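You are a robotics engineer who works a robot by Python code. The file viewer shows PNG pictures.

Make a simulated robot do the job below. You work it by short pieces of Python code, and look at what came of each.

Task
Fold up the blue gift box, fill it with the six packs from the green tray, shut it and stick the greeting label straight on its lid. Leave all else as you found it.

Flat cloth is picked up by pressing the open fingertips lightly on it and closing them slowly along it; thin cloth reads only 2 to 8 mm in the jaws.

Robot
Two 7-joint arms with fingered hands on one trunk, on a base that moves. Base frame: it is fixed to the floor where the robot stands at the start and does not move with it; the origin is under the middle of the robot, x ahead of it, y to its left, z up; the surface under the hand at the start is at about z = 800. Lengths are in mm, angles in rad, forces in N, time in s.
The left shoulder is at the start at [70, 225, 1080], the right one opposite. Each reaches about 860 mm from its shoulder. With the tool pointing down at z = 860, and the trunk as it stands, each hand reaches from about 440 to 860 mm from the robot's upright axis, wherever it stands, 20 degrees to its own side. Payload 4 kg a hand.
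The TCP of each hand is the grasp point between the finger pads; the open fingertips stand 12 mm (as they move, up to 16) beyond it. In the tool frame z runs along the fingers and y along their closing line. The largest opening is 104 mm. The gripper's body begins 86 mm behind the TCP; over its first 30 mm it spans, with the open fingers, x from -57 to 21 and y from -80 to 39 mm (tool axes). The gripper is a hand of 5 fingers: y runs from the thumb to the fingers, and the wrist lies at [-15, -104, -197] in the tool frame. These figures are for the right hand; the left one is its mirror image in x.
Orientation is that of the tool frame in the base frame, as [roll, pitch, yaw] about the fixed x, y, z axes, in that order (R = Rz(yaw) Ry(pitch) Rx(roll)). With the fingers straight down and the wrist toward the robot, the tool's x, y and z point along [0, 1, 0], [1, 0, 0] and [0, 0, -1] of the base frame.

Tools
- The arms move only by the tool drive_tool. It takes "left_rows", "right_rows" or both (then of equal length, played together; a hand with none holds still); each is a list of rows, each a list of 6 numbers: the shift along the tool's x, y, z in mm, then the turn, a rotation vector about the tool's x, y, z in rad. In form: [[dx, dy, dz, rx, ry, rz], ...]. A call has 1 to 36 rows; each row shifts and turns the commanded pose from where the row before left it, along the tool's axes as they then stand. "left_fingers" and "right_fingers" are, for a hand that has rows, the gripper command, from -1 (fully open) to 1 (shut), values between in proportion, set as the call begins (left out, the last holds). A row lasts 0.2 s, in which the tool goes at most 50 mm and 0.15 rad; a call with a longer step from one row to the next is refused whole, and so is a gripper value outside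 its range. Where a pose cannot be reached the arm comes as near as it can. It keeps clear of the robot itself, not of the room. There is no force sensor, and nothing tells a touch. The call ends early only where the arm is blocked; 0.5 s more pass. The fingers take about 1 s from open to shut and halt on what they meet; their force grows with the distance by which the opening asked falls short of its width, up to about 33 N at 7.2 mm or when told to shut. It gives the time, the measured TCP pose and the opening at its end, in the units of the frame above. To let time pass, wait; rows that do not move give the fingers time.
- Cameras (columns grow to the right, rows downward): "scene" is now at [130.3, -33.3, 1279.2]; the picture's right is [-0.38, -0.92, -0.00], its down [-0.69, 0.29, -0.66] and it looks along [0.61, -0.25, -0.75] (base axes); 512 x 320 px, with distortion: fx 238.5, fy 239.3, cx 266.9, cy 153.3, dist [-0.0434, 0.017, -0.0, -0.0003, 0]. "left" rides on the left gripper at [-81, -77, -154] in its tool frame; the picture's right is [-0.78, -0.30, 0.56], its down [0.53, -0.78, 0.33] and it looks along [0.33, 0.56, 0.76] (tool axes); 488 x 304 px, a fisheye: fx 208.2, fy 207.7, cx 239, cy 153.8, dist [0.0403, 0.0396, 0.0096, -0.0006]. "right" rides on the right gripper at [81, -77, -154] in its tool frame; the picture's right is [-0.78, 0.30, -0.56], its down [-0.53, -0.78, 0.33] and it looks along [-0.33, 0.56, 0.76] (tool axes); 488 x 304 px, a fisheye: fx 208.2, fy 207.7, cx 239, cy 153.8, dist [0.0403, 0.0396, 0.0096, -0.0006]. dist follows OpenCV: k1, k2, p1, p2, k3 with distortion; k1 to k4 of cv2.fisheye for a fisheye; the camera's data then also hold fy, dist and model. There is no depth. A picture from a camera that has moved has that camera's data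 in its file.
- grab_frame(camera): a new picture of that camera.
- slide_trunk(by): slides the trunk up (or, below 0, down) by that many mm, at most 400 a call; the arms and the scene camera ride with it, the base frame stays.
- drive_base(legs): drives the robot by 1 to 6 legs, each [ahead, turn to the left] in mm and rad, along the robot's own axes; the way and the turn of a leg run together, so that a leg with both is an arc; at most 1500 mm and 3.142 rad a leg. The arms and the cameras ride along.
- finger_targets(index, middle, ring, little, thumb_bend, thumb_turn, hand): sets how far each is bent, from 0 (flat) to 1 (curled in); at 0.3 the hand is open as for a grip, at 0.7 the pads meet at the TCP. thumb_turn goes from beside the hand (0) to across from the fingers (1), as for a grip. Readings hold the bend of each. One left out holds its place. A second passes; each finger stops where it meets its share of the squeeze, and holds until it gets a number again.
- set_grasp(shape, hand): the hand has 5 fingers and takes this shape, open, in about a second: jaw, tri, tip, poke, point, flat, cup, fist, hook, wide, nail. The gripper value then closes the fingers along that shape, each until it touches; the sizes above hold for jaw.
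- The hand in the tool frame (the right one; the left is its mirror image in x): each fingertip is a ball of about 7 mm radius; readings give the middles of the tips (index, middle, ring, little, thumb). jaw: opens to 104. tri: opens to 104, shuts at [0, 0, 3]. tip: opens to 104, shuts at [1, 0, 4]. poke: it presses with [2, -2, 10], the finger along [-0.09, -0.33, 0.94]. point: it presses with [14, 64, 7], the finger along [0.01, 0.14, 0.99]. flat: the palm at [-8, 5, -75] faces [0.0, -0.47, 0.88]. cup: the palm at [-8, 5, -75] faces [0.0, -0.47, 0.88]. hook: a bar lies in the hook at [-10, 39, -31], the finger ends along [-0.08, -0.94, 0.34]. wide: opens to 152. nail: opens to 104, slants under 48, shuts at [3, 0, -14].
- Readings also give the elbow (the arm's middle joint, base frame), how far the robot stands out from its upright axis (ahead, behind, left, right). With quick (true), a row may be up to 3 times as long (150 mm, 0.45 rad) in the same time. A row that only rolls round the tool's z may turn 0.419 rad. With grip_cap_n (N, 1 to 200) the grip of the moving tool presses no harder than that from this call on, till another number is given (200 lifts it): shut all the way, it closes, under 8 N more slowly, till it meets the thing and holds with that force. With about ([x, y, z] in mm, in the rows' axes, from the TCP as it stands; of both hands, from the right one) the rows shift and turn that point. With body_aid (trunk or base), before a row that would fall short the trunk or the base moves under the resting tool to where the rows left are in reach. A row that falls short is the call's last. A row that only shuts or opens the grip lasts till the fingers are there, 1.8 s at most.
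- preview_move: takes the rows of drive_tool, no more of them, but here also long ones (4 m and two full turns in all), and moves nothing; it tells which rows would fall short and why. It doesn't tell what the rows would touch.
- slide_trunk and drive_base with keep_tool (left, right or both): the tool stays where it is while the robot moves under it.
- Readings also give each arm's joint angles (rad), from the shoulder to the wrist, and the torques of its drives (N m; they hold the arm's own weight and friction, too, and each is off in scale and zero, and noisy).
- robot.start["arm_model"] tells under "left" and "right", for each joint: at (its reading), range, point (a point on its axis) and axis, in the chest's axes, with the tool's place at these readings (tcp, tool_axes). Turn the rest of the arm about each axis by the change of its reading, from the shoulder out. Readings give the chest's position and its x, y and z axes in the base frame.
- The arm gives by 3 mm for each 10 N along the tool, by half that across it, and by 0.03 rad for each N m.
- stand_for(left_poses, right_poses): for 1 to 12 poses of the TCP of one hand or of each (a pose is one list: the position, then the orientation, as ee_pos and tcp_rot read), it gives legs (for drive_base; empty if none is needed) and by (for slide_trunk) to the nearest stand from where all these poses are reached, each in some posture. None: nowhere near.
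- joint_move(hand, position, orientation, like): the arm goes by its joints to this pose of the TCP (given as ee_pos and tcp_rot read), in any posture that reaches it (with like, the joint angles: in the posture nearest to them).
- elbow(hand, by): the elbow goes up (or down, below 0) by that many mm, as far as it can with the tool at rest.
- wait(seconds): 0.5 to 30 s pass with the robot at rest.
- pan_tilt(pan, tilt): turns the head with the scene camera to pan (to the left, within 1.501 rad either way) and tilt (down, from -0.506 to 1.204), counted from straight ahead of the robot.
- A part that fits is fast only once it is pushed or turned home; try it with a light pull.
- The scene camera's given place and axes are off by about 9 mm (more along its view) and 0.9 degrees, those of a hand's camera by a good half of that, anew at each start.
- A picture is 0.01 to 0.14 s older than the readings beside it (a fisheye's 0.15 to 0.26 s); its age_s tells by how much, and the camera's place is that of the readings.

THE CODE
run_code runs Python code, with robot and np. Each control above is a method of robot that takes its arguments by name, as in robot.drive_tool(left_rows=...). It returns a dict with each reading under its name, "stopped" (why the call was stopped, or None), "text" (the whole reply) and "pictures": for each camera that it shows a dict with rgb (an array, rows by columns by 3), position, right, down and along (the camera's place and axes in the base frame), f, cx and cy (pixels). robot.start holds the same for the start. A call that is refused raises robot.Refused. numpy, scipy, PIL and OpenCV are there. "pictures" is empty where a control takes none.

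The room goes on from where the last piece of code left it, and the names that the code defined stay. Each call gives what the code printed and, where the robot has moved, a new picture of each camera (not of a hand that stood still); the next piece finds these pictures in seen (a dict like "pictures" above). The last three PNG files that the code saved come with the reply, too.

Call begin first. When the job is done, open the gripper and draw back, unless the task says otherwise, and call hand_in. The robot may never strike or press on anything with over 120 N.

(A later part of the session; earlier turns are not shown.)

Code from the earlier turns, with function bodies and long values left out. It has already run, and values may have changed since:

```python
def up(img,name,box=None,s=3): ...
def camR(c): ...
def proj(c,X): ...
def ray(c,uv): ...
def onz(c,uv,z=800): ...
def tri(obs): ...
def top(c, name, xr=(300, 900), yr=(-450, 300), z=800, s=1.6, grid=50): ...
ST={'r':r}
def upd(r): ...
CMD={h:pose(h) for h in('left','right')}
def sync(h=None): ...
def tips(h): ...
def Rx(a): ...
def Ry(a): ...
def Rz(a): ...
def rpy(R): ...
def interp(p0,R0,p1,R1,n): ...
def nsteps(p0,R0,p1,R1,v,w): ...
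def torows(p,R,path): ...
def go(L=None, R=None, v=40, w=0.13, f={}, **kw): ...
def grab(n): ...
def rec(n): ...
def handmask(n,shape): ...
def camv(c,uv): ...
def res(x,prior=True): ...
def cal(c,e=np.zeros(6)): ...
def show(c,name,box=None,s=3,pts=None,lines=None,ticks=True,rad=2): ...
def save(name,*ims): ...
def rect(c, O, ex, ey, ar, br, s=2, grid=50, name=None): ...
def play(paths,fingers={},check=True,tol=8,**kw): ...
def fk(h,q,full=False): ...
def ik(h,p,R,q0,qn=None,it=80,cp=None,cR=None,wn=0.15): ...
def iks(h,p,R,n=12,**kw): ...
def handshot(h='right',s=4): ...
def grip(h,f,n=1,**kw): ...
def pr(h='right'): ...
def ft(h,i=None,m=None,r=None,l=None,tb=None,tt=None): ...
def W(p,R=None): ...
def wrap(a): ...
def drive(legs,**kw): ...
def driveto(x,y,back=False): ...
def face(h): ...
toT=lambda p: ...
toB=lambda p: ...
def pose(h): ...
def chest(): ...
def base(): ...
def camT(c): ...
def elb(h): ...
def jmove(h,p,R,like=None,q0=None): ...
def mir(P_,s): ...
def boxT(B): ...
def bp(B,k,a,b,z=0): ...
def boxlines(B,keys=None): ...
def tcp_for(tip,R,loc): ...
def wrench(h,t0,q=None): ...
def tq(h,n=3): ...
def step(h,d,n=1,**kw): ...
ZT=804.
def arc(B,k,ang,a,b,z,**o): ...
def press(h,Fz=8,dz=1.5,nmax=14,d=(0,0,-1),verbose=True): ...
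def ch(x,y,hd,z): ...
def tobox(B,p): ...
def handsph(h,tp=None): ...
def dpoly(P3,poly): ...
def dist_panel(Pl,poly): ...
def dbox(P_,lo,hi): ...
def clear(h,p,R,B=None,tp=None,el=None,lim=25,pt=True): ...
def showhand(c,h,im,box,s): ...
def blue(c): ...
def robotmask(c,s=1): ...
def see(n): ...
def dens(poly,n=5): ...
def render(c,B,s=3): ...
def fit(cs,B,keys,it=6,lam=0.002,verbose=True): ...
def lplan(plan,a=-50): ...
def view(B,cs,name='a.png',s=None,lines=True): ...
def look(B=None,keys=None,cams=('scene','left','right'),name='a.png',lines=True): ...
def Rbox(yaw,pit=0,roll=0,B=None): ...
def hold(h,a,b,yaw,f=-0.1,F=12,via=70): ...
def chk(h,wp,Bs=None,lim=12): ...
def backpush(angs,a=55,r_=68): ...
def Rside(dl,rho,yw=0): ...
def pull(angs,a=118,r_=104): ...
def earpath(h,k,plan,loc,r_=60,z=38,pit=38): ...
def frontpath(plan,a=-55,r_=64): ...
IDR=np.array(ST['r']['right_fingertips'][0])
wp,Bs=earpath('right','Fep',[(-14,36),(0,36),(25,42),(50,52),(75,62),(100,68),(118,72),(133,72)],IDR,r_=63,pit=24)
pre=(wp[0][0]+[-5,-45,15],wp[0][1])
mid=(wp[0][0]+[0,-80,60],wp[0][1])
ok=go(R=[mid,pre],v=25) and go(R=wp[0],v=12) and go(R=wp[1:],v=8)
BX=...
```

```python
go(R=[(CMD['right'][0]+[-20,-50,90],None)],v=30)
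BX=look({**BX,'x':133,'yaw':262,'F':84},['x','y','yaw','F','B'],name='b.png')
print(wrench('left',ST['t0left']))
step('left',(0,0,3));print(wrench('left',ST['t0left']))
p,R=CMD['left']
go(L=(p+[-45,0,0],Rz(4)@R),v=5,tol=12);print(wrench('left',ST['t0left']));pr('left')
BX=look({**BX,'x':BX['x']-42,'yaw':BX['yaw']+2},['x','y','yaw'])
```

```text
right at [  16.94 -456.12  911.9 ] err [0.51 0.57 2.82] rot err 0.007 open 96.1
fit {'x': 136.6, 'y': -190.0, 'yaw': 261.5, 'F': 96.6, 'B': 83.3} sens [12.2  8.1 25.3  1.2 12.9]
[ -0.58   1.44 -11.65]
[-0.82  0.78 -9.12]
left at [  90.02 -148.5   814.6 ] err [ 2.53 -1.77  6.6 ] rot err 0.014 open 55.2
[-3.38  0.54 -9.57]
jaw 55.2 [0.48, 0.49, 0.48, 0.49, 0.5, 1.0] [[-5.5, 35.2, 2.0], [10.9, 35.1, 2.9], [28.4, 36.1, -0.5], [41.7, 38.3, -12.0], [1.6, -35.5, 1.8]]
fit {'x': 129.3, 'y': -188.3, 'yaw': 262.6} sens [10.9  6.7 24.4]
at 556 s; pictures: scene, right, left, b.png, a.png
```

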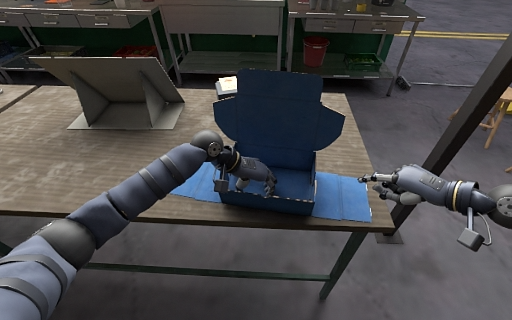

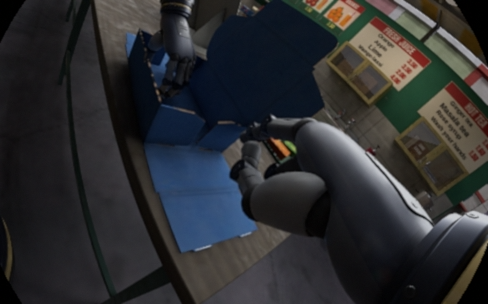

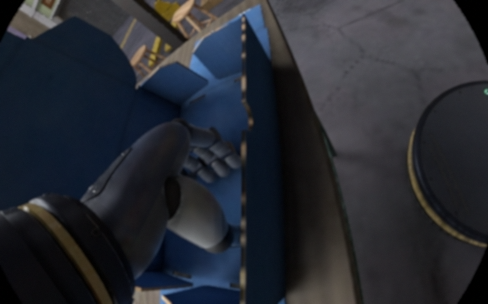

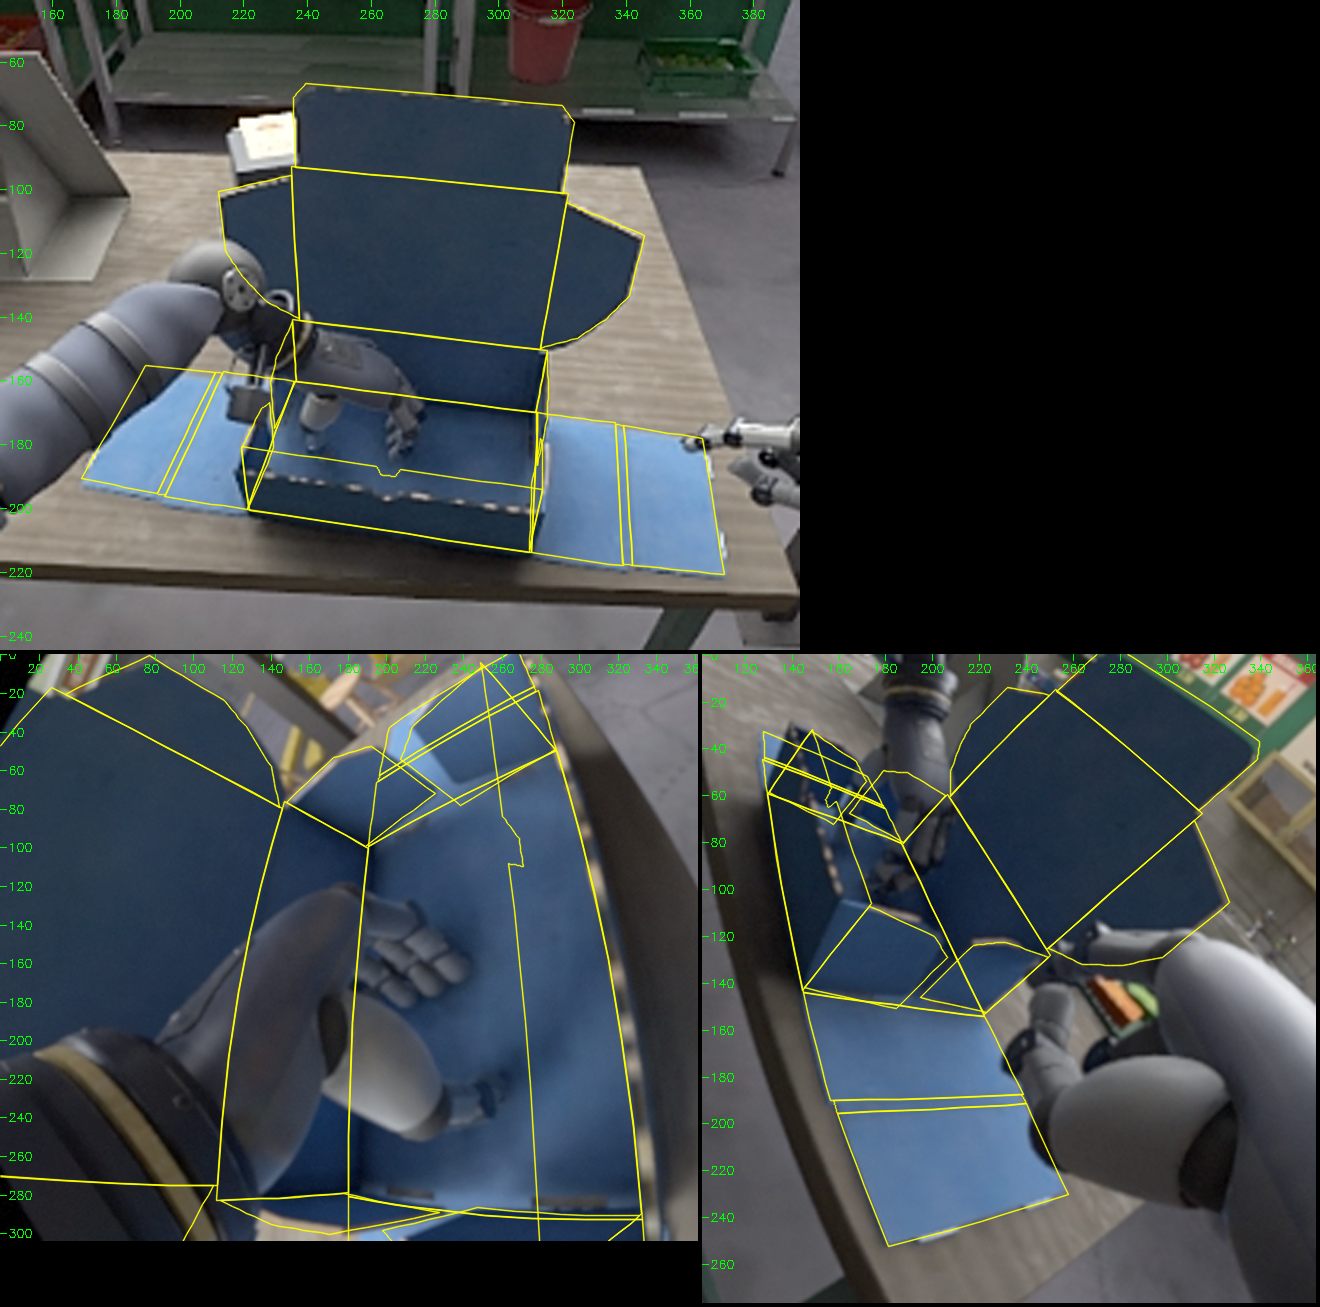

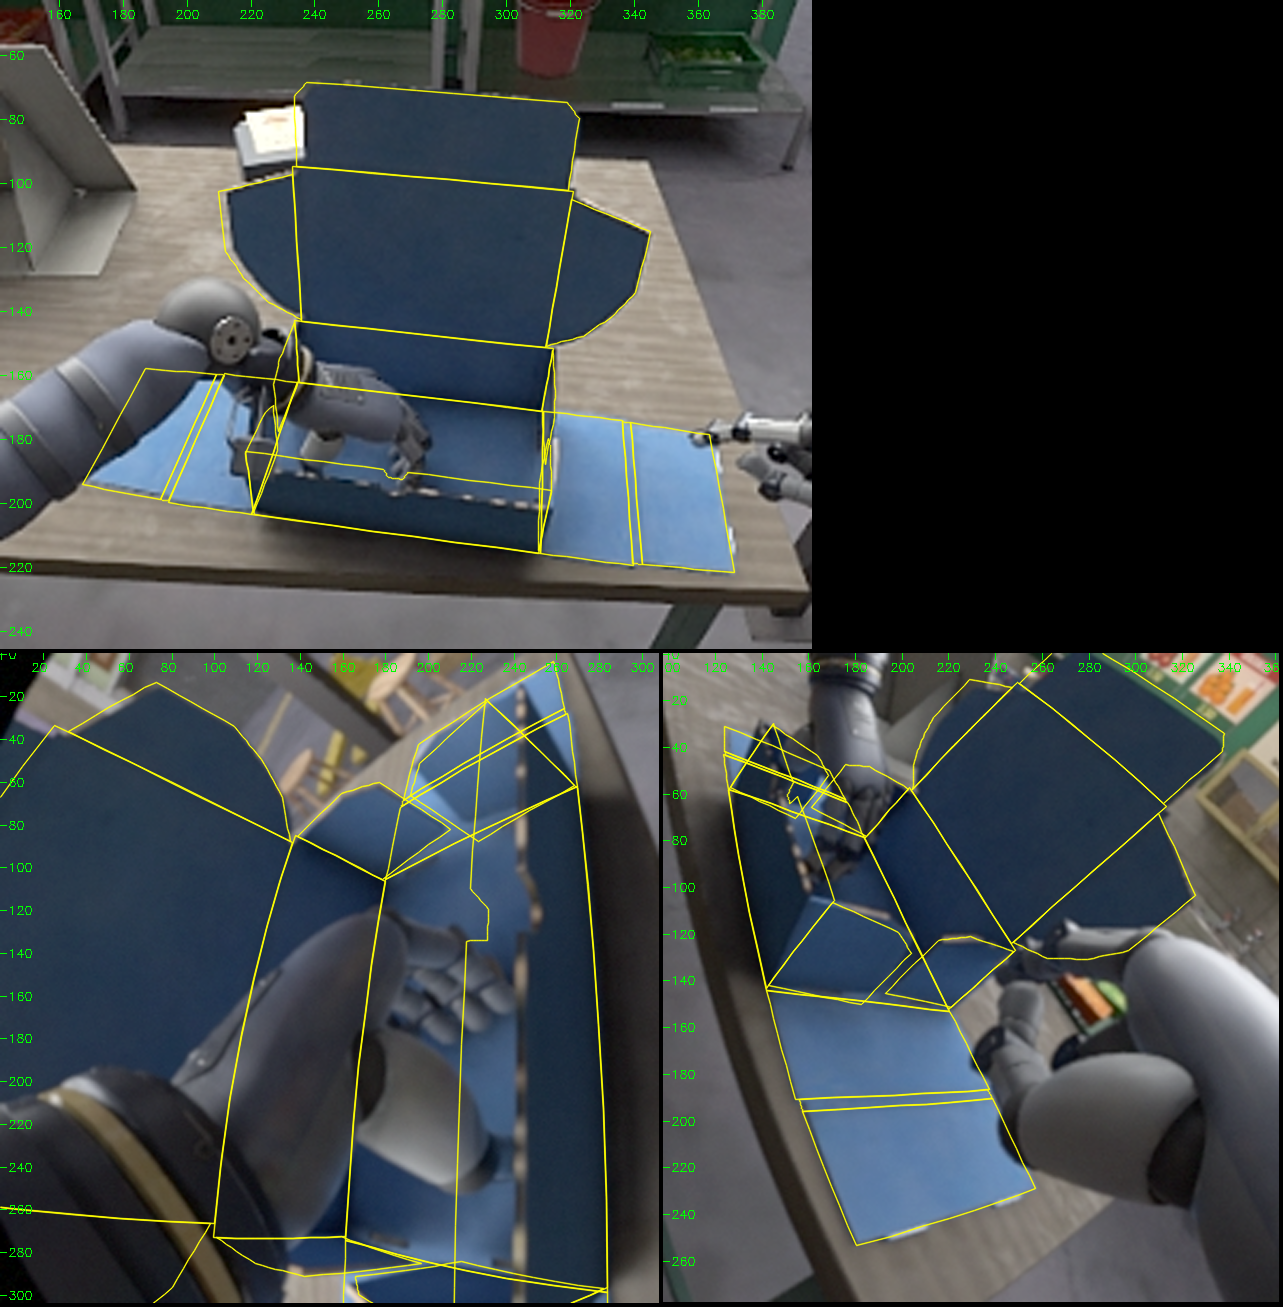

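```python
def angpx(c,B,k,e0,e1,uv,rng=(40,140),panel=None):
    best=[]
    for an in np.arange(*rng,0.5):
        Bk={**B,k:an};Q=np.linspace(bp(Bk,panel or k,*e0,-1.5),bp(Bk,panel or k,*e1,-1.5),120)
        best.append((np.linalg.norm(proj(c,Q)-uv,axis=1).min(),an))
    return min(best)[::-1]
BX.update(x=131,y=-190,yaw=262.5)
print(angpx(ST['cs'][1],BX,'F',(-125,-160),(125,-160),(243,200)),angpx(ST['cs'][0],BX,'F',(-125,-160),(125,-160),(290,198.5)))
BX['F']=84
p,R=pose('left');sync('left')
go(L=(p+[8,0,12],None),v=10)
R=Rz(BX['yaw'])@Rx(-12)@Rz(-BX['yaw'])@Rbox(-88)
print(R@[0,0,1])
p=bp(BX,'base',-10,-62,15);clear('left',p,R,BX)
go(L=(p,R),v=10)
print([tobox(BX,t) for t in tips('left')])
```

```text
(np.float64(82.0), np.float64(1.7048519410915788)) (np.float64(83.5), np.float64(0.08182411678527499))
left at [  94.08 -148.06  820.4 ] err [-3.94  0.44 -6.2 ] rot err 0.009 open 57.3
[-0.21  0.03 -0.98]
   clear left ['table-ring 5', 'base-ring 2', 'F-idx 9']
left at [  70.34 -172.22  817.1 ] err [-0.49 -0.23 -1.9 ] rot err 0.011 open 56.0
[array([ 25.4 , -67.5 ,  11.41]), array([ 22.29, -50.46,   7.92]), array([ 24.11, -34.52,   7.48]), array([ 26.97, -17.8 ,  16.19]), array([-46.66, -64.13,   9.56])]
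at 558 s; pictures: scene, left
```

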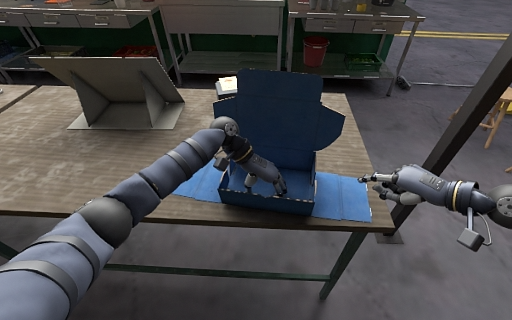

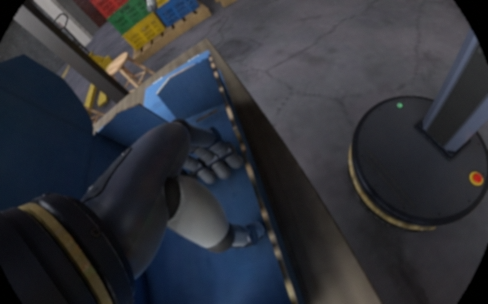

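```python
go(L=(CMD['left'][0]+[0,0,9],None),v=10,tol=12);sync('left');print(tips('left')[:,2]-ZT)
def pushpose(B,b=-71,z=18):
    R=Rz(B['yaw'])@Rx(-12)@Rz(-B['yaw'])@Rbox(-93,B=B);return bp(B,'base',8,b,z),R
tgt={**BX,'x':50,'y':-190,'yaw':270}
go(L=[pushpose(BX,-62),pushpose(BX),pushpose({**BX,'x':90,'yaw':267}),pushpose(tgt)],v=6)
go(L=[pushpose(tgt,-50,25)],v=8)
BX=look(tgt,['x','y','yaw','B'])
```

```text
left at [  68.67 -171.91  822.  ] err [-2.16  0.09 -6.  ] rot err 0.013 open 57.9
[16.13 11.02 11.87 20.39 14.73]
left at [ -21.31 -199.12  821.  ] err [-0.31 -1.12 -1.  ] rot err 0.006 open 57.5
left at [  -1.89 -198.87  829.  ] err [-1.89 -0.87  0.  ] rot err 0.006 open 57.5
fit {'x': 51.4, 'y': -196.5, 'yaw': 262.5, 'B': 81.8} sens [11.6  7.2 25.7 13.1]
at 564 s; pictures: scene, left, a.png
```

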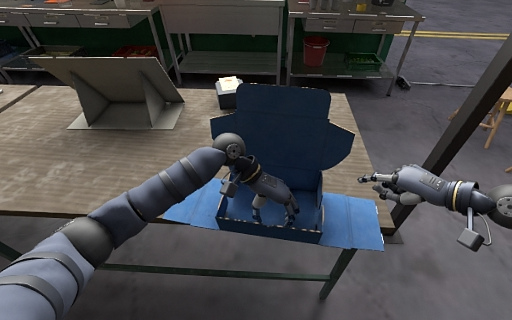

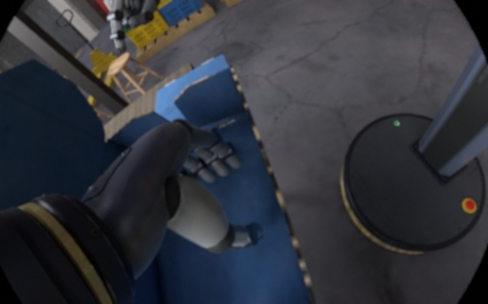

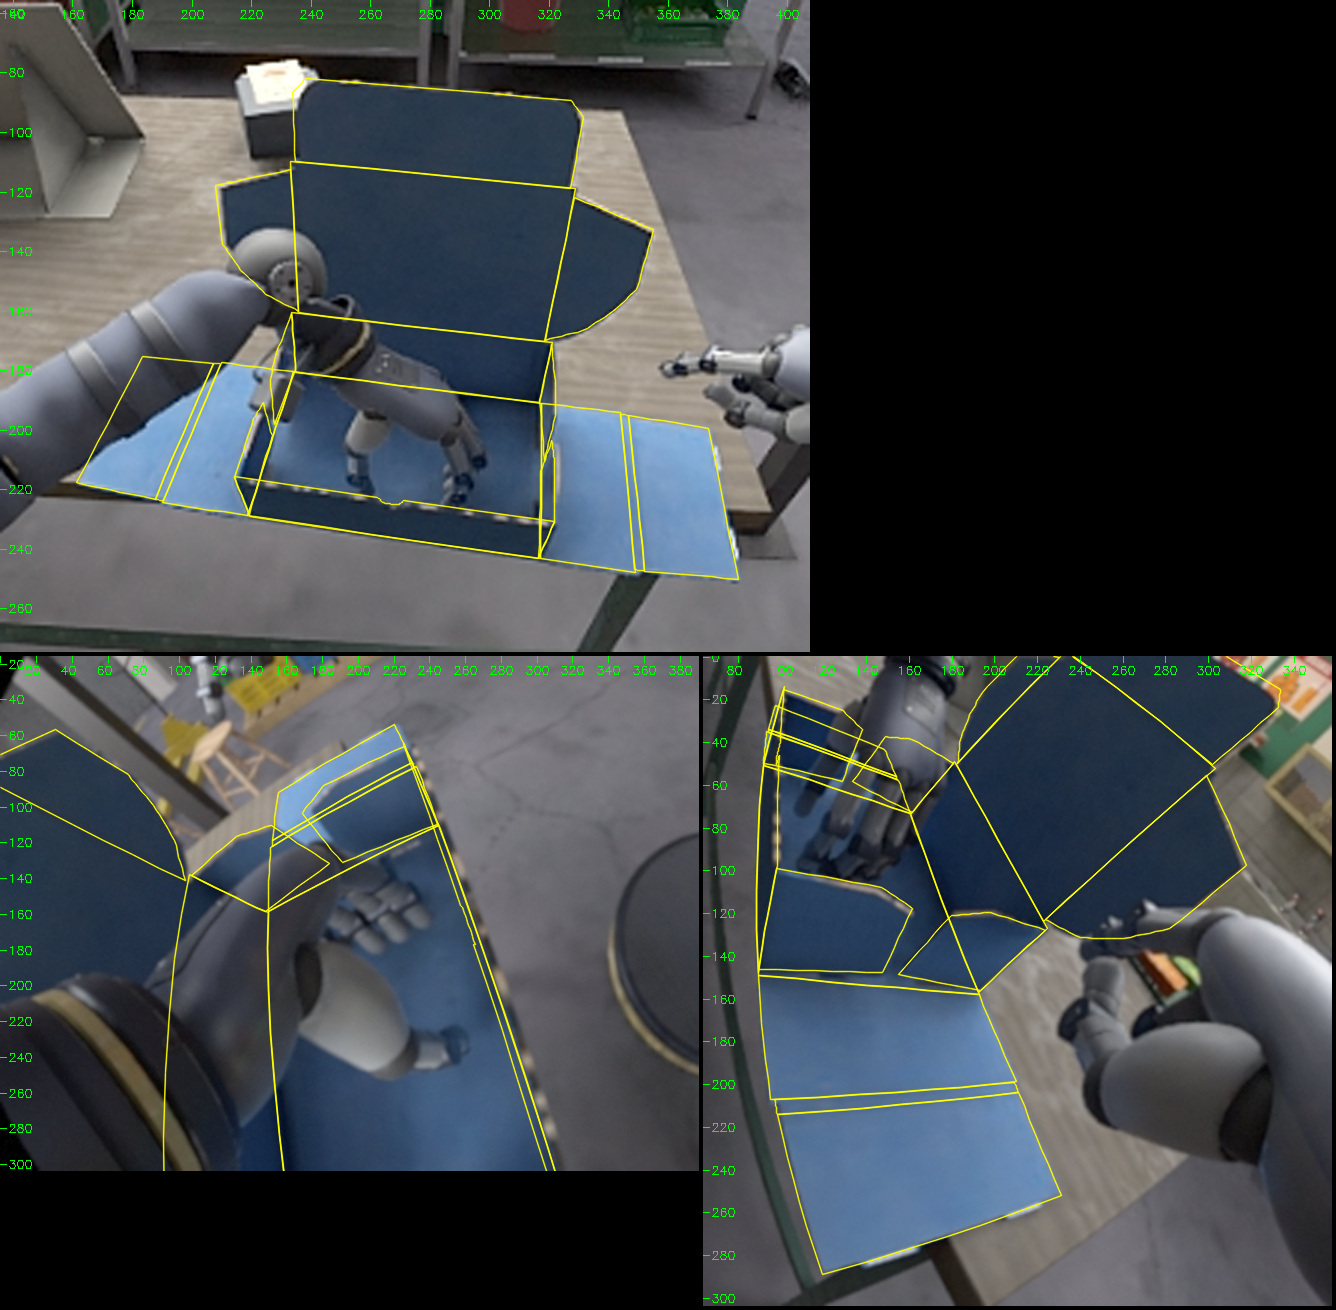

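```python
BX.update(F=83,B=82.5)
R=Rbox(-85);p=bp(BX,'base',-58,8,8);clear('left',p,R,BX,lim=20)
go(L=[(p+[0,0,16],R)],f={'left':0.25},v=12);press('left',13)
print([tobox(BX,t) for t in tips('left')])
IDR=np.array(ST['r']['right_fingertips'][0])
def sidepath(h,n,plan,loc,b=-60,r_=60):
    s=1 if n=='p' else -1;wp=[];Bs=[]
    for an,yw,pit in plan:
        R=Rbox(s*yw,pit);wp.append((tcp_for(bp({**BX,'S'+n:an},'S'+n,s*(127+r_),b,-10),R,loc),R));Bs.append({**BX,'S'+n:max(an,0)})
    return wp,Bs
wp,Bs=sidepath('right','p',[(-14,20,76),(0,20,76),(20,22,74),(40,26,68),(60,30,58),(78,35,48),(92,40,42)],IDR)
pre=(wp[0][0]+[-55,-15,0],wp[0][1]);chk('right',[(pre[0]+[0,-40,110],pre[1]),pre]+wp,[BX,BX]+Bs,lim=18)
```

```text
clear left ['table-idx -0', 'base-idx -4', 'Bem-thumb 19']
left at [  64.44 -138.85  827.4 ] err [-2.47  1.19 -0.6 ] rot err 0.007 open 38.2
left pressed 12 [  66.9  -140.04  807.5 ] [  66.58 -143.    814.6 ] F [  0.11  -0.18 -14.83] tips z [809.98 810.71 813.71 826.53 811.98]
[array([-28.59,   4.38,   5.98]), array([-29.01,  21.9 ,   6.71]), array([-29.51,  36.69,   9.71]), array([-29.73,  52.44,  22.53]), array([-82.01,   5.74,   7.98])]
0 [-0.22  1.03 -1.01  1.84  1.12  1.36 -0.6 ] 0 []
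1 [-0.13  0.7  -1.07  1.37  0.98  1.43 -0.46] 0 []
2 [-0.04  0.63 -1.04  1.31  0.99  1.33 -0.44] 0 ['Sp-idx 14']
3 [-0.06  0.67 -1.01  1.39  0.99  1.3  -0.46] 0 ['Sp-idx 0', 'Rp-idx 5', 'Ip-idx 11']
4 [-0.09  0.75 -0.98  1.53  1.02  1.21 -0.49] 0 ['Sp-idx -0', 'Rp-idx 7', 'Ip-idx 12']
5 [-0.12  0.87 -0.97  1.72  1.1   1.06 -0.55] 0 ['Sp-idx 0', 'Rp-idx 8', 'Ip-idx 13']
6 [-0.13  1.01 -0.94  1.95  1.3   0.84 -0.69] 0 ['Sp-idx 0', 'Rp-idx 9', 'Ip-idx 13']
7 [-0.1   1.13 -0.92  2.12  1.59  0.63 -0.89] 0 ['Fep-idx 14', 'Sp-idx 0', 'Rp-idx 10', 'Ip-idx 15']
8 [-0.01  1.19 -0.93  2.18  1.82  0.48 -1.04] 0 ['Fep-idx -0', 'Sp-idx 0', 'Rp-idx 11', 'Ip-idx 17']
at 575 s; pictures: scene, left
```

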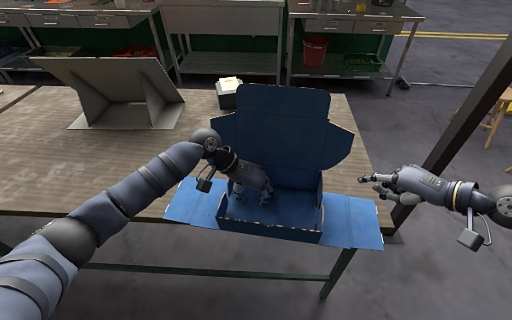

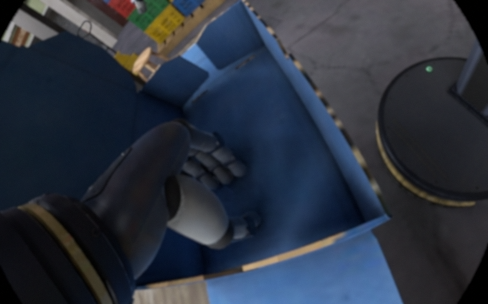

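```python
print(ST['r']['right_joint angles'],elb('right'))
sync('right')
ok=go(R=[(pre[0]+[0,-40,130],Rbox(30,55)),(pre[0]+[0,-20,40],pre[1]),pre],v=30)
print(ST['r']['right_joint angles'],elb('right'))
ok=ok and go(R=wp[0],v=12) and go(R=wp[1:5],v=8)
B1=look({**BX,'Sp':60},['x','y','yaw','Sp'])
```

```text
[0.49, 1.45, -0.846, 2.049, 1.864, -0.3, -0.634] [-355.44 -741.29 1132.  ]
right at [ -99.01 -402.29  716.7 ] err [ 0.33 -0.1  -2.  ] rot err 0.005 open 96.1
[-0.482, -0.04, 0.208, 1.37, 2.758, -1.164, -2.752] [-529.49 -406.43  874.  ]
right at [ -44.87 -388.79  718.2 ] err [-0.52 -1.59 -0.5 ] rot err 0.002 open 96.1
right at [ -55.9  -380.73  795.2 ] err [-0.26 -1.71 -2.57] rot err 0.012 open 0.0
fit {'x': 52.0, 'y': -196.3, 'yaw': 262.8, 'Sp': 56.1} sens [17.3  8.7 31.   8.8]
at 584 s; pictures: scene, right, a.png
```

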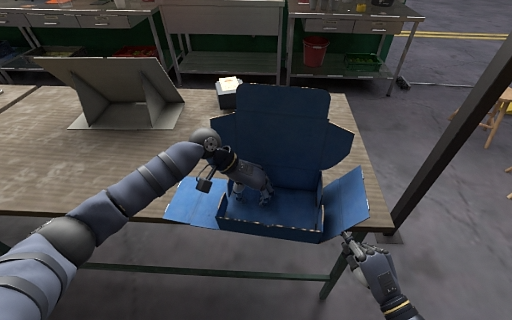

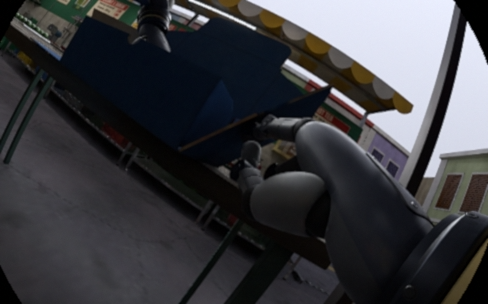

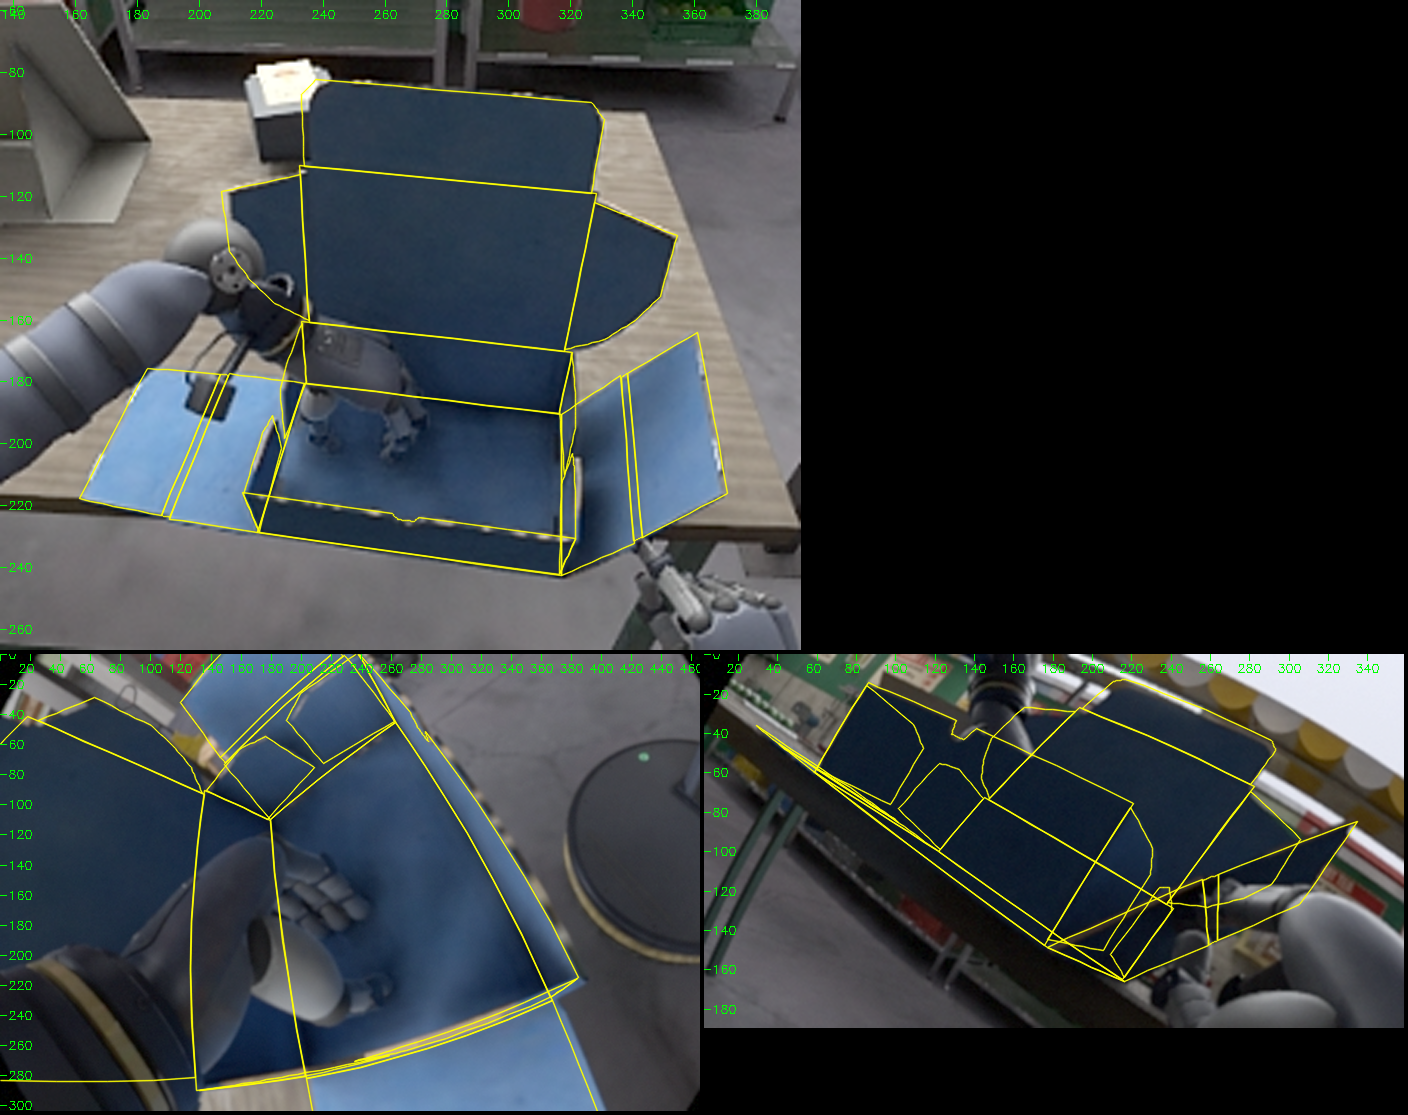

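```python
wp2,Bs=sidepath('right','p',[(70,34,52),(82,40,46),(94,45,42)],IDR,b=-50)
ok=go(R=wp2,v=6);upd(robot.wait(seconds=1.5));print(ST['r']['right_joint angles']);pr()
B1=look({**B1,'Sp':90},['x','y','yaw','Sp'])
go(R=wp2[::-1][1:]+[wp[3]],v=10)
B2=look({**B1,'Sp':58},['x','y','yaw','Sp'],name='b.png')
```

```text
right at [ -44.34 -364.19  820.3 ] err [ 0.04 -2.5  -2.48] rot err 0.006 open 96.3
[-0.377, 0.911, -0.318, 2.115, 2.489, -0.021, -1.848]
point 0.0 [0.29, 1.0, 1.0, 1.0, 0.99, 0.87] [[13.8, 61.8, 0.3], [-9.8, -7.1, -56.8], [-25.0, -10.0, -63.2], [-36.1, -10.5, -66.8], [16.7, 31.5, -27.1]]
fit {'x': 51.9, 'y': -197.3, 'yaw': 263.2, 'Sp': 91.6} sens [16.9  8.6 28.5  4.5]
right at [ -50.03 -387.37  776.5 ] err [-0.09  0.29 -0.13] rot err 0.003 open 96.1
fit {'x': 52.5, 'y': -195.8, 'yaw': 262.5, 'Sp': 58.6} sens [17.1  8.7 31.1  9.6]
at 589 s; pictures: scene, right, a.png, b.png
```

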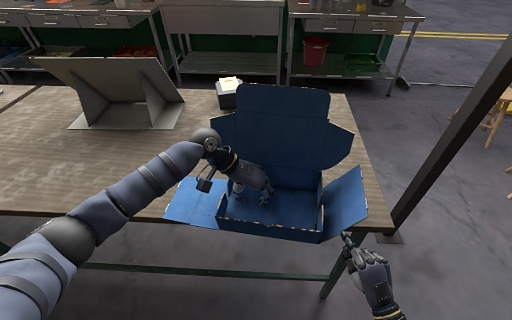

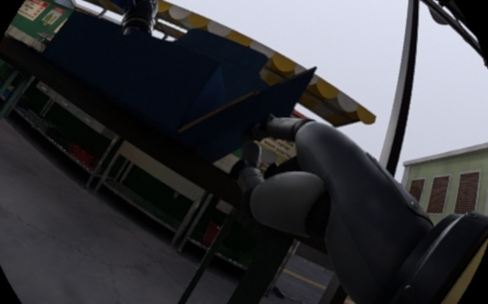

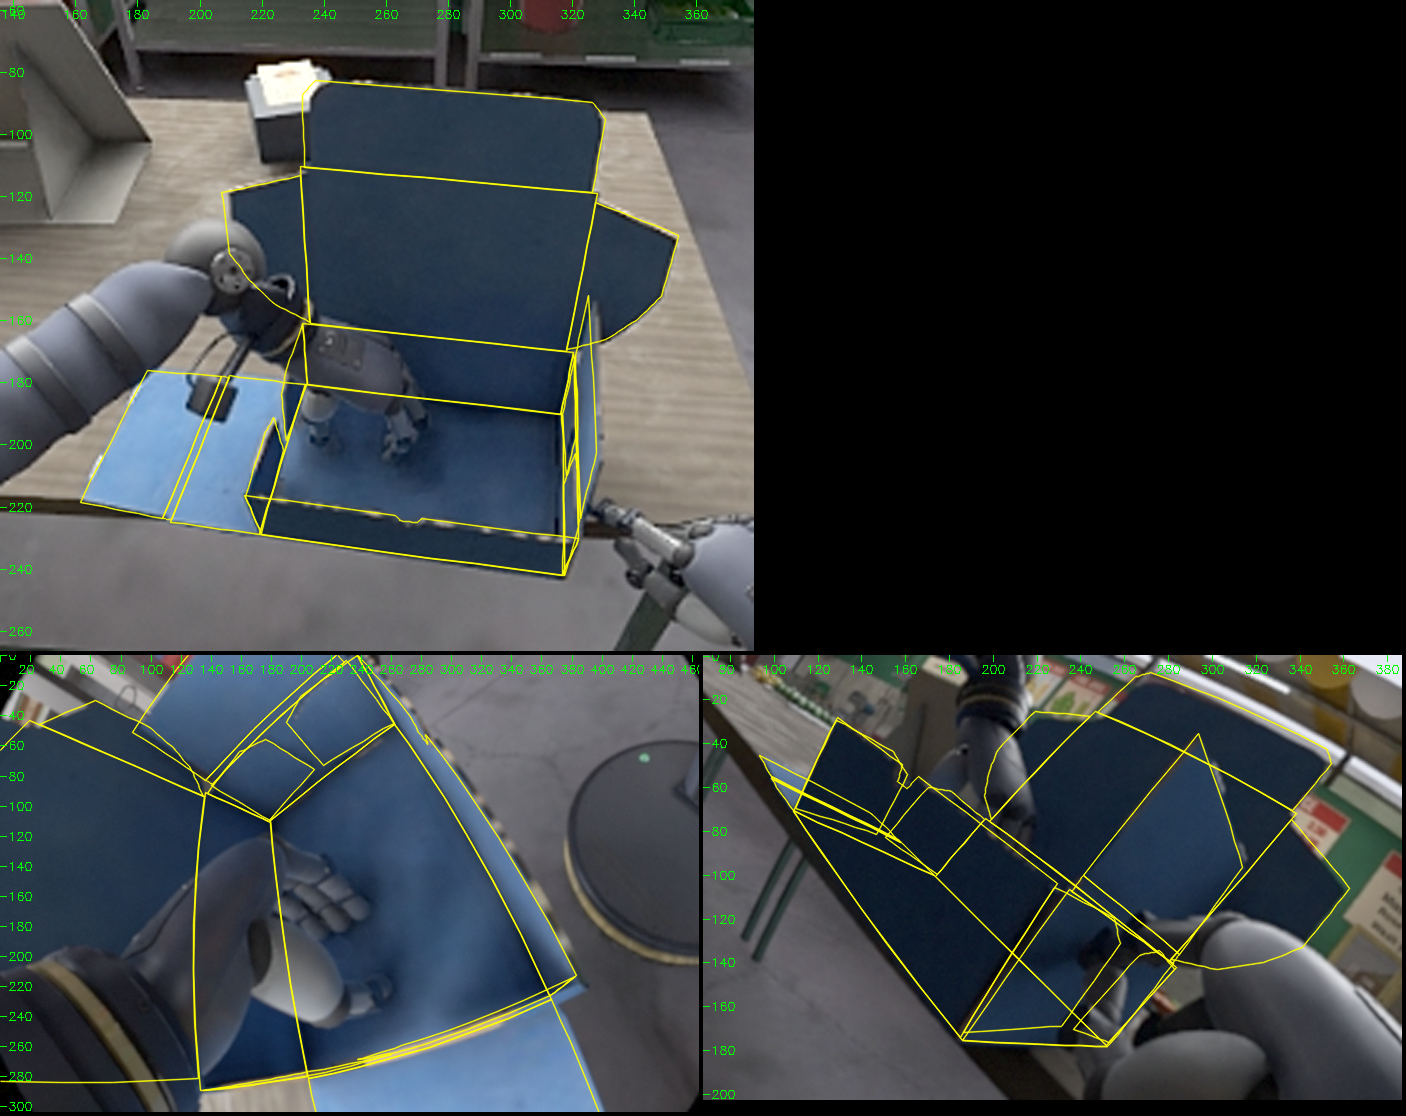

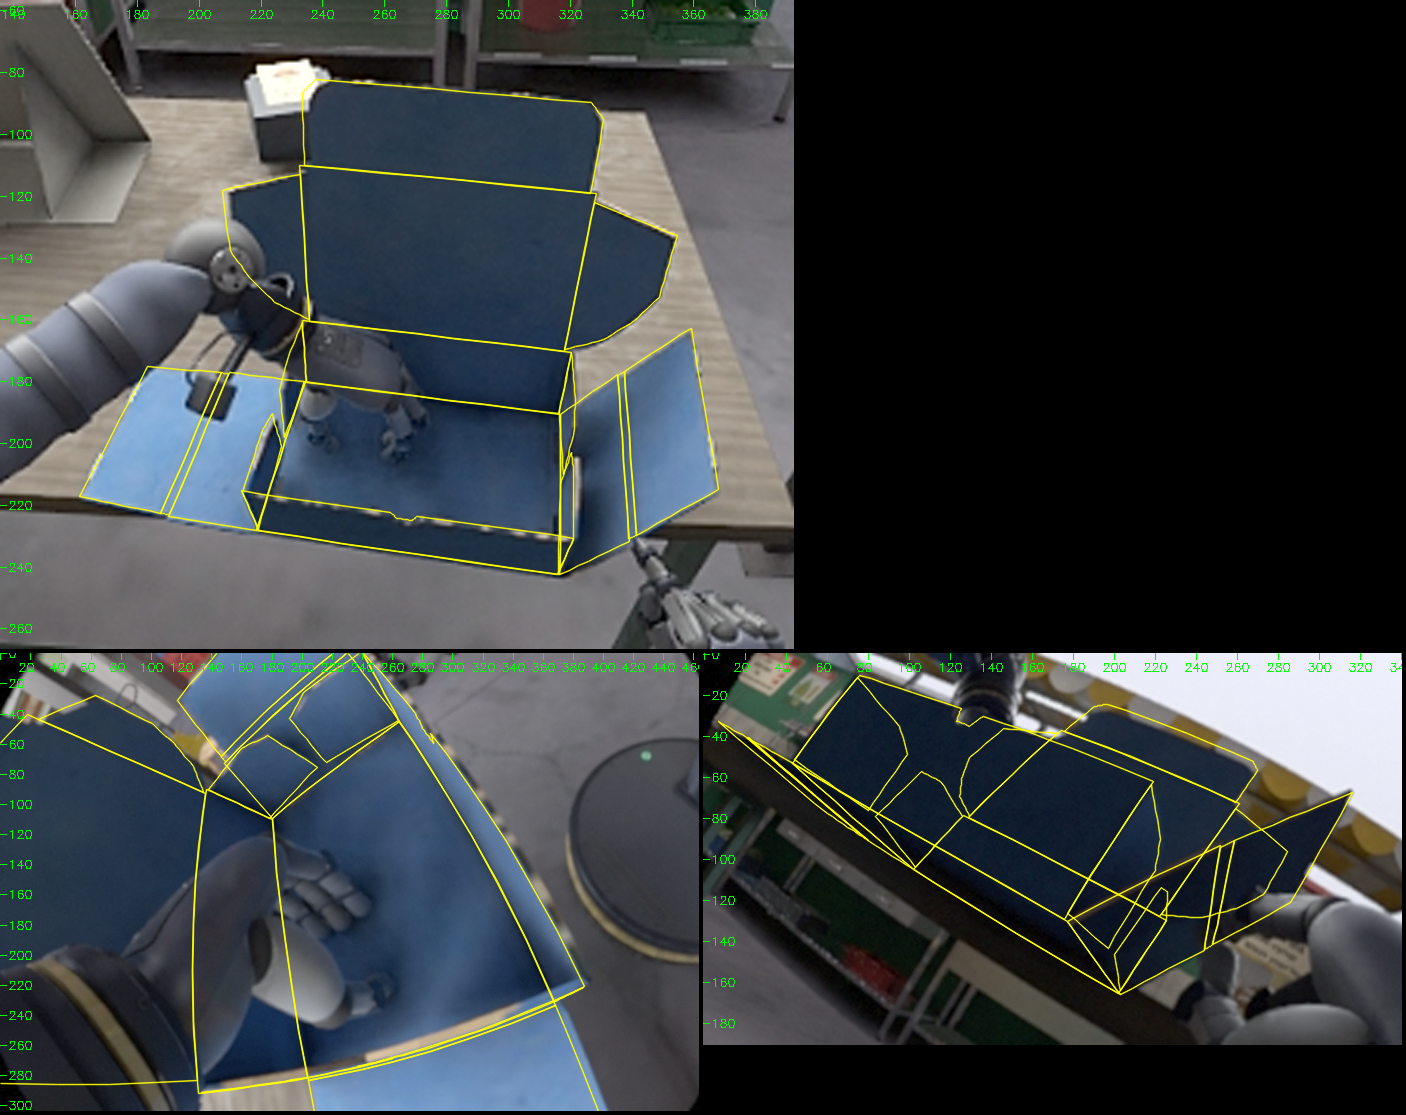

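```python
BX.update(x=52.2,y=-196,yaw=262.6,Sp=58.6)
p,R=CMD['right']
go(R=[(p+[-30,-50,10],None),(p+[10,-160,110],Rbox(50,45))],v=30)
upd(robot.set_grasp(shape='jaw',hand='right'));grip('right',-0.1,2);pr();print(ST['r']['right_joint angles'])
def jawpose(s,ta,tz,pit,loc,b=-14,B=None):
    # middle fingertip at box (s*ta, ., tz)
    R=Rbox(s*90,pit,B=B);p=tcp_for(bp(B or BX,'base',s*ta,b+11,tz),R,loc);return p,R
def rollB(n,S,psi): return {**BX,'S'+n:S,'R'+n:psi/2,'I'+n:psi/2}
def rollpose(n,S,psi,pit,loc,r_=58):
    s=1 if n=='p' else -1;t=tobox(BX,bp(rollB(n,S,psi),'I'+n,s*(213+r_),0,-10));return jawpose(s,abs(t[0]),t[2],pit,loc)
MR=np.array(ST['r']['right_fingertips'][1])
plan=[(50,0,48),(59,0,48),(75,0,42),(90,0,35),(91,22,28),(91,45,20),(91,68,10),(91,90,3)]
wp=[rollpose('p',S,ps,pit,MR) for S,ps,pit in plan];Bs=[rollB('p',max(S,58.6),ps) for S,ps,pit in plan]
pre=(wp[0][0]+[0,-40,0],wp[0][1])
for o in iks('right',*pre,n=8): print(o)
```

```text
right at [ -38.12 -548.87  883.5 ] err [ 1.82 -1.2  -3.13] rot err 0.006 open 96.1
jaw 57.3 [0.48, 0.48, 0.48, 0.48, 0.48, 1.0] [[6.4, 35.9, 4.4], [-10.8, 35.4, 4.1], [-26.9, 36.2, -0.3], [-42.7, 38.0, -11.9], [0.1, -37.2, 3.2]]
[-0.592, 0.892, 0.407, 1.827, 2.447, -0.777, -1.588]
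(array([ 0.26,  0.7 ,  0.03,  1.28,  2.15, -1.65, -1.52]), array([-308.67, -627.94,  936.55]), np.float64(0.35739760028200096))
at 594 s; pictures: scene, right
```

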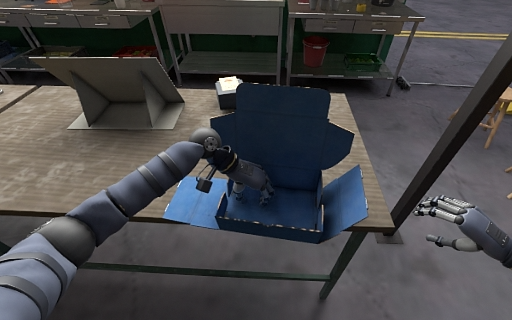

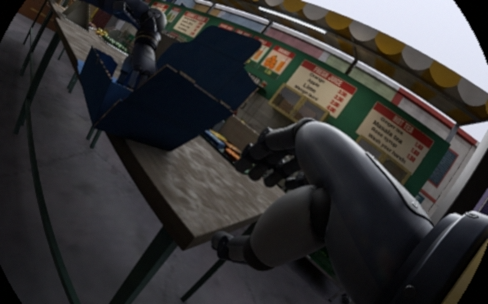

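```python
sync('right')
chk('right',[pre]+wp,[BX]+Bs,lim=14)
ok=go(R=[pre],v=25) and go(R=wp[0],v=12) and go(R=wp[1:6],v=7)
print(wrench('left',ST['t0left']),ST['r']['right_joint angles'])
B1=look(rollB('p',91,45),None)
```

```text
0 [ 0.26  0.78 -0.08  1.28  2.26 -1.58 -1.57] 0 []
1 [ 0.23  0.71 -0.06  1.39  2.19 -1.51 -1.51] 0 []
2 [ 0.24  0.69 -0.04  1.46  2.15 -1.49 -1.44] 0 ['Ip-mid -5']
3 [ 0.28  0.69 -0.09  1.61  2.04 -1.4  -1.28] 0 ['Ip-mid -3']
4 [ 0.36  0.7  -0.19  1.72  1.9  -1.33 -1.11] 0 ['Ip-mid -1']
5 [ 0.46  0.7  -0.3   1.78  1.77 -1.31 -0.97] 0 ['Ip-idx -1']
6 [ 0.56  0.68 -0.43  1.81  1.64 -1.32 -0.83] 0 ['Ip-idx -0']
7 [ 0.68  0.66 -0.59  1.82  1.49 -1.36 -0.7 ] 0 ['Ip-idx -0']
8 [ 0.76  0.64 -0.72  1.8   1.4  -1.38 -0.62] 0 ['Fep-thumb 11', 'Sp-thumb 5', 'Rp-thumb 4', 'Ip-idx -0']
right at [   5.12 -486.48  885.2 ] err [-0.68 -0.41  0.88] rot err 0.006 open 57.8
right at [   2.92 -444.91  885.3 ] err [-2.88  1.15  0.98] rot err 0.002 open 57.8
right at [  22.23 -316.25  931.2 ] err [-0.53 -0.71  2.65] rot err 0.003 open 56.6
[  0.37   0.09 -12.91] [0.684, 0.831, -0.656, 1.806, 1.784, -1.147, -0.864]
at 602 s; pictures: scene, right, a.png
```

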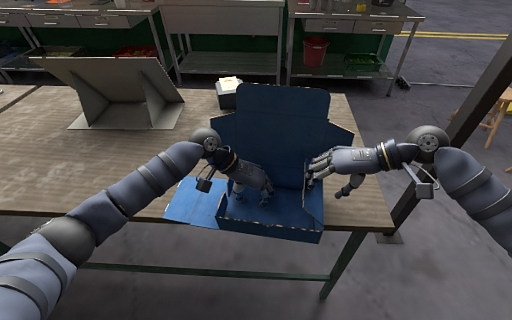

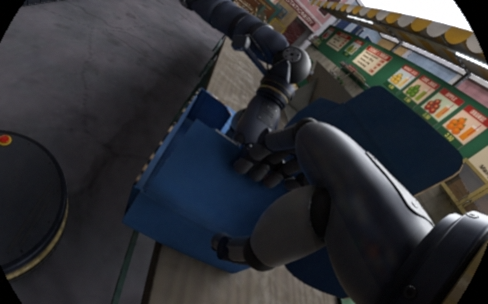

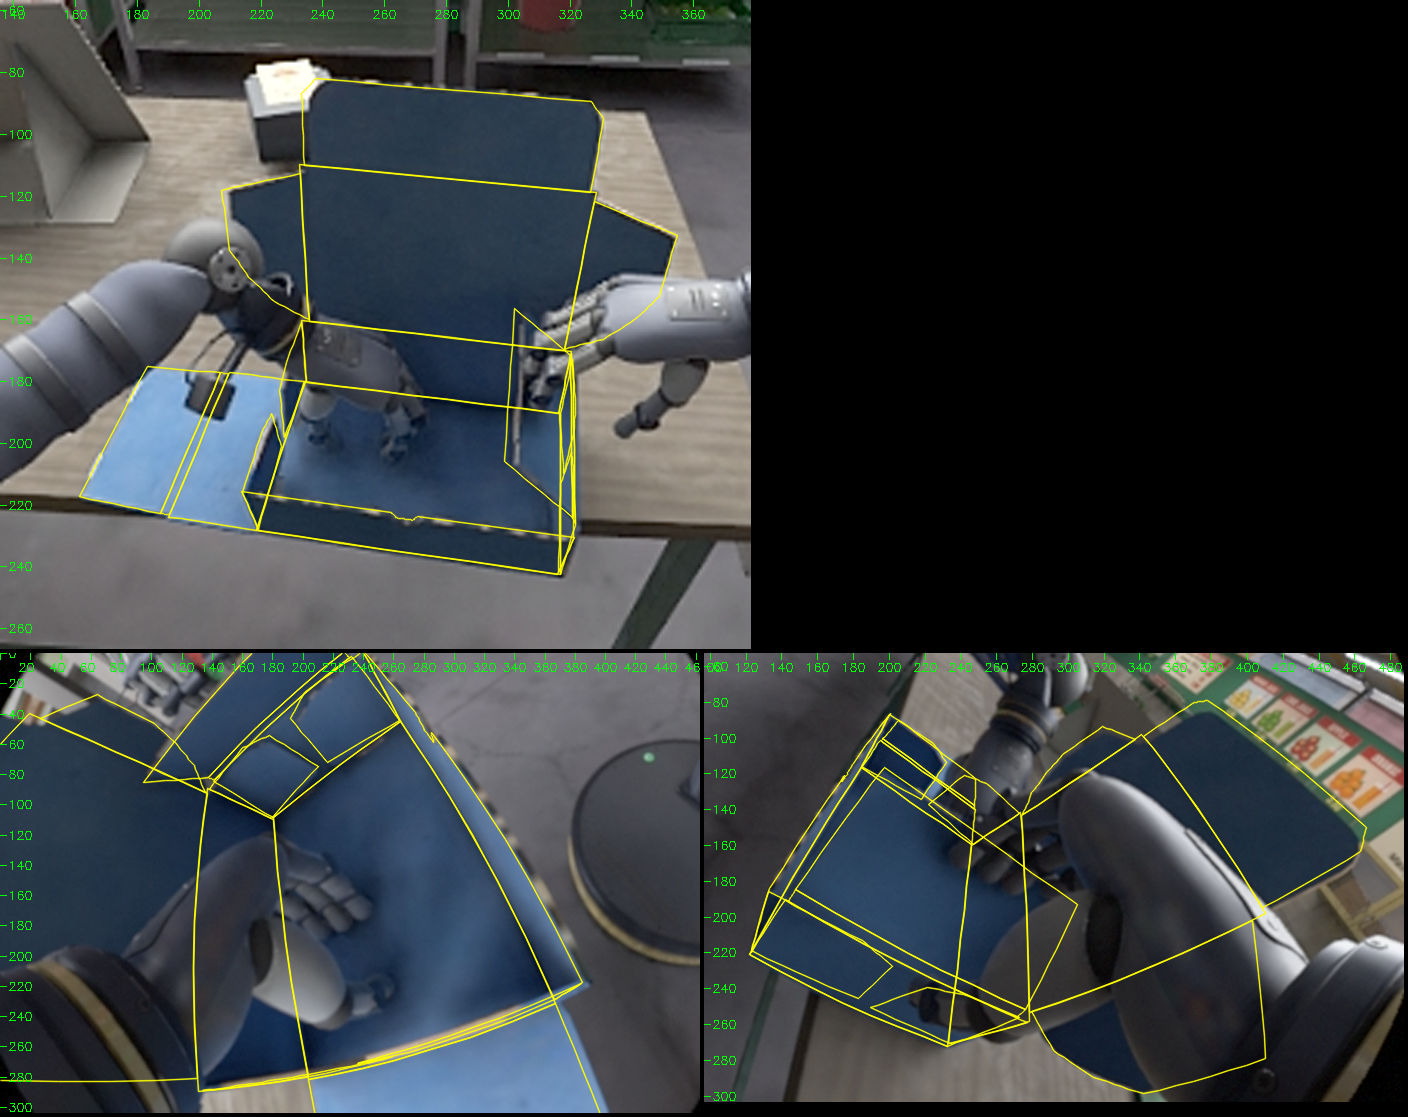

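```python
ok=go(R=wp[6:],v=7)
def pinchpose(h,n,psi,r_=54,th=137):
    s=1 if n=='p' else -1;t=tobox(BX,bp(rollB(n,90,psi),'I'+n,s*(213+r_),0,-10));d=th-abs(t[0])
    f=float(np.clip(1-2*(d-15.5)/104,-1,1));R=Rbox(s*90,0)
    return (bp(BX,'base',s*(th+abs(t[0]))/2,-14,t[2]+4),R),f
B1=look(rollB('p',91,90),None,name='b.png')
for ps in(100,112,124,136):
    w,f=pinchpose('right','p',ps)
    ok=ok and go(R=w,f={'right':f},v=5)
    print(ps,f,[tobox(BX,t).round() for t in tips('right')[[1,4]]],wrench('left',ST['t0left']))
B1=look(rollB('p',90,136),None)
```

```text
right at [  23.56 -292.55  900.5 ] err [-2.42 -1.86  1.73] rot err 0.003 open 57.6
right at [  24.85 -295.3   893.1 ] err [-0.4  -0.47  1.49] rot err 0.002 open 52.8
100 -0.06816261508231536 [array([68., -3., 85.]), array([136., -14.,  86.])] [  0.14   0.72 -12.85]
right at [  24.77 -296.05  880.6 ] err [-0.44 -0.93  1.08] rot err 0.002 open 54.3
112 -0.05665951271549963 [array([70., -4., 73.]), array([139., -15.,  74.])] [ -0.15  -0.34 -12.33]
right at [  23.91 -296.64  869.8 ] err [-1.11 -0.02  1.95] rot err 0.004 open 47.3
124 0.0014704097009403672 [array([74., -4., 63.]), array([135., -15.,  63.])] [ -0.54   0.59 -12.15]
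right at [  22.92 -298.84  858.2 ] err [-1.75  0.42  1.1 ] rot err 0.004 open 47.0
136 0.10341498375564073 [array([75., -5., 50.]), array([136., -15.,  50.])] [ -0.8   -0.31 -12.42]
at 608 s; pictures: scene, right, b.png, a.png
```

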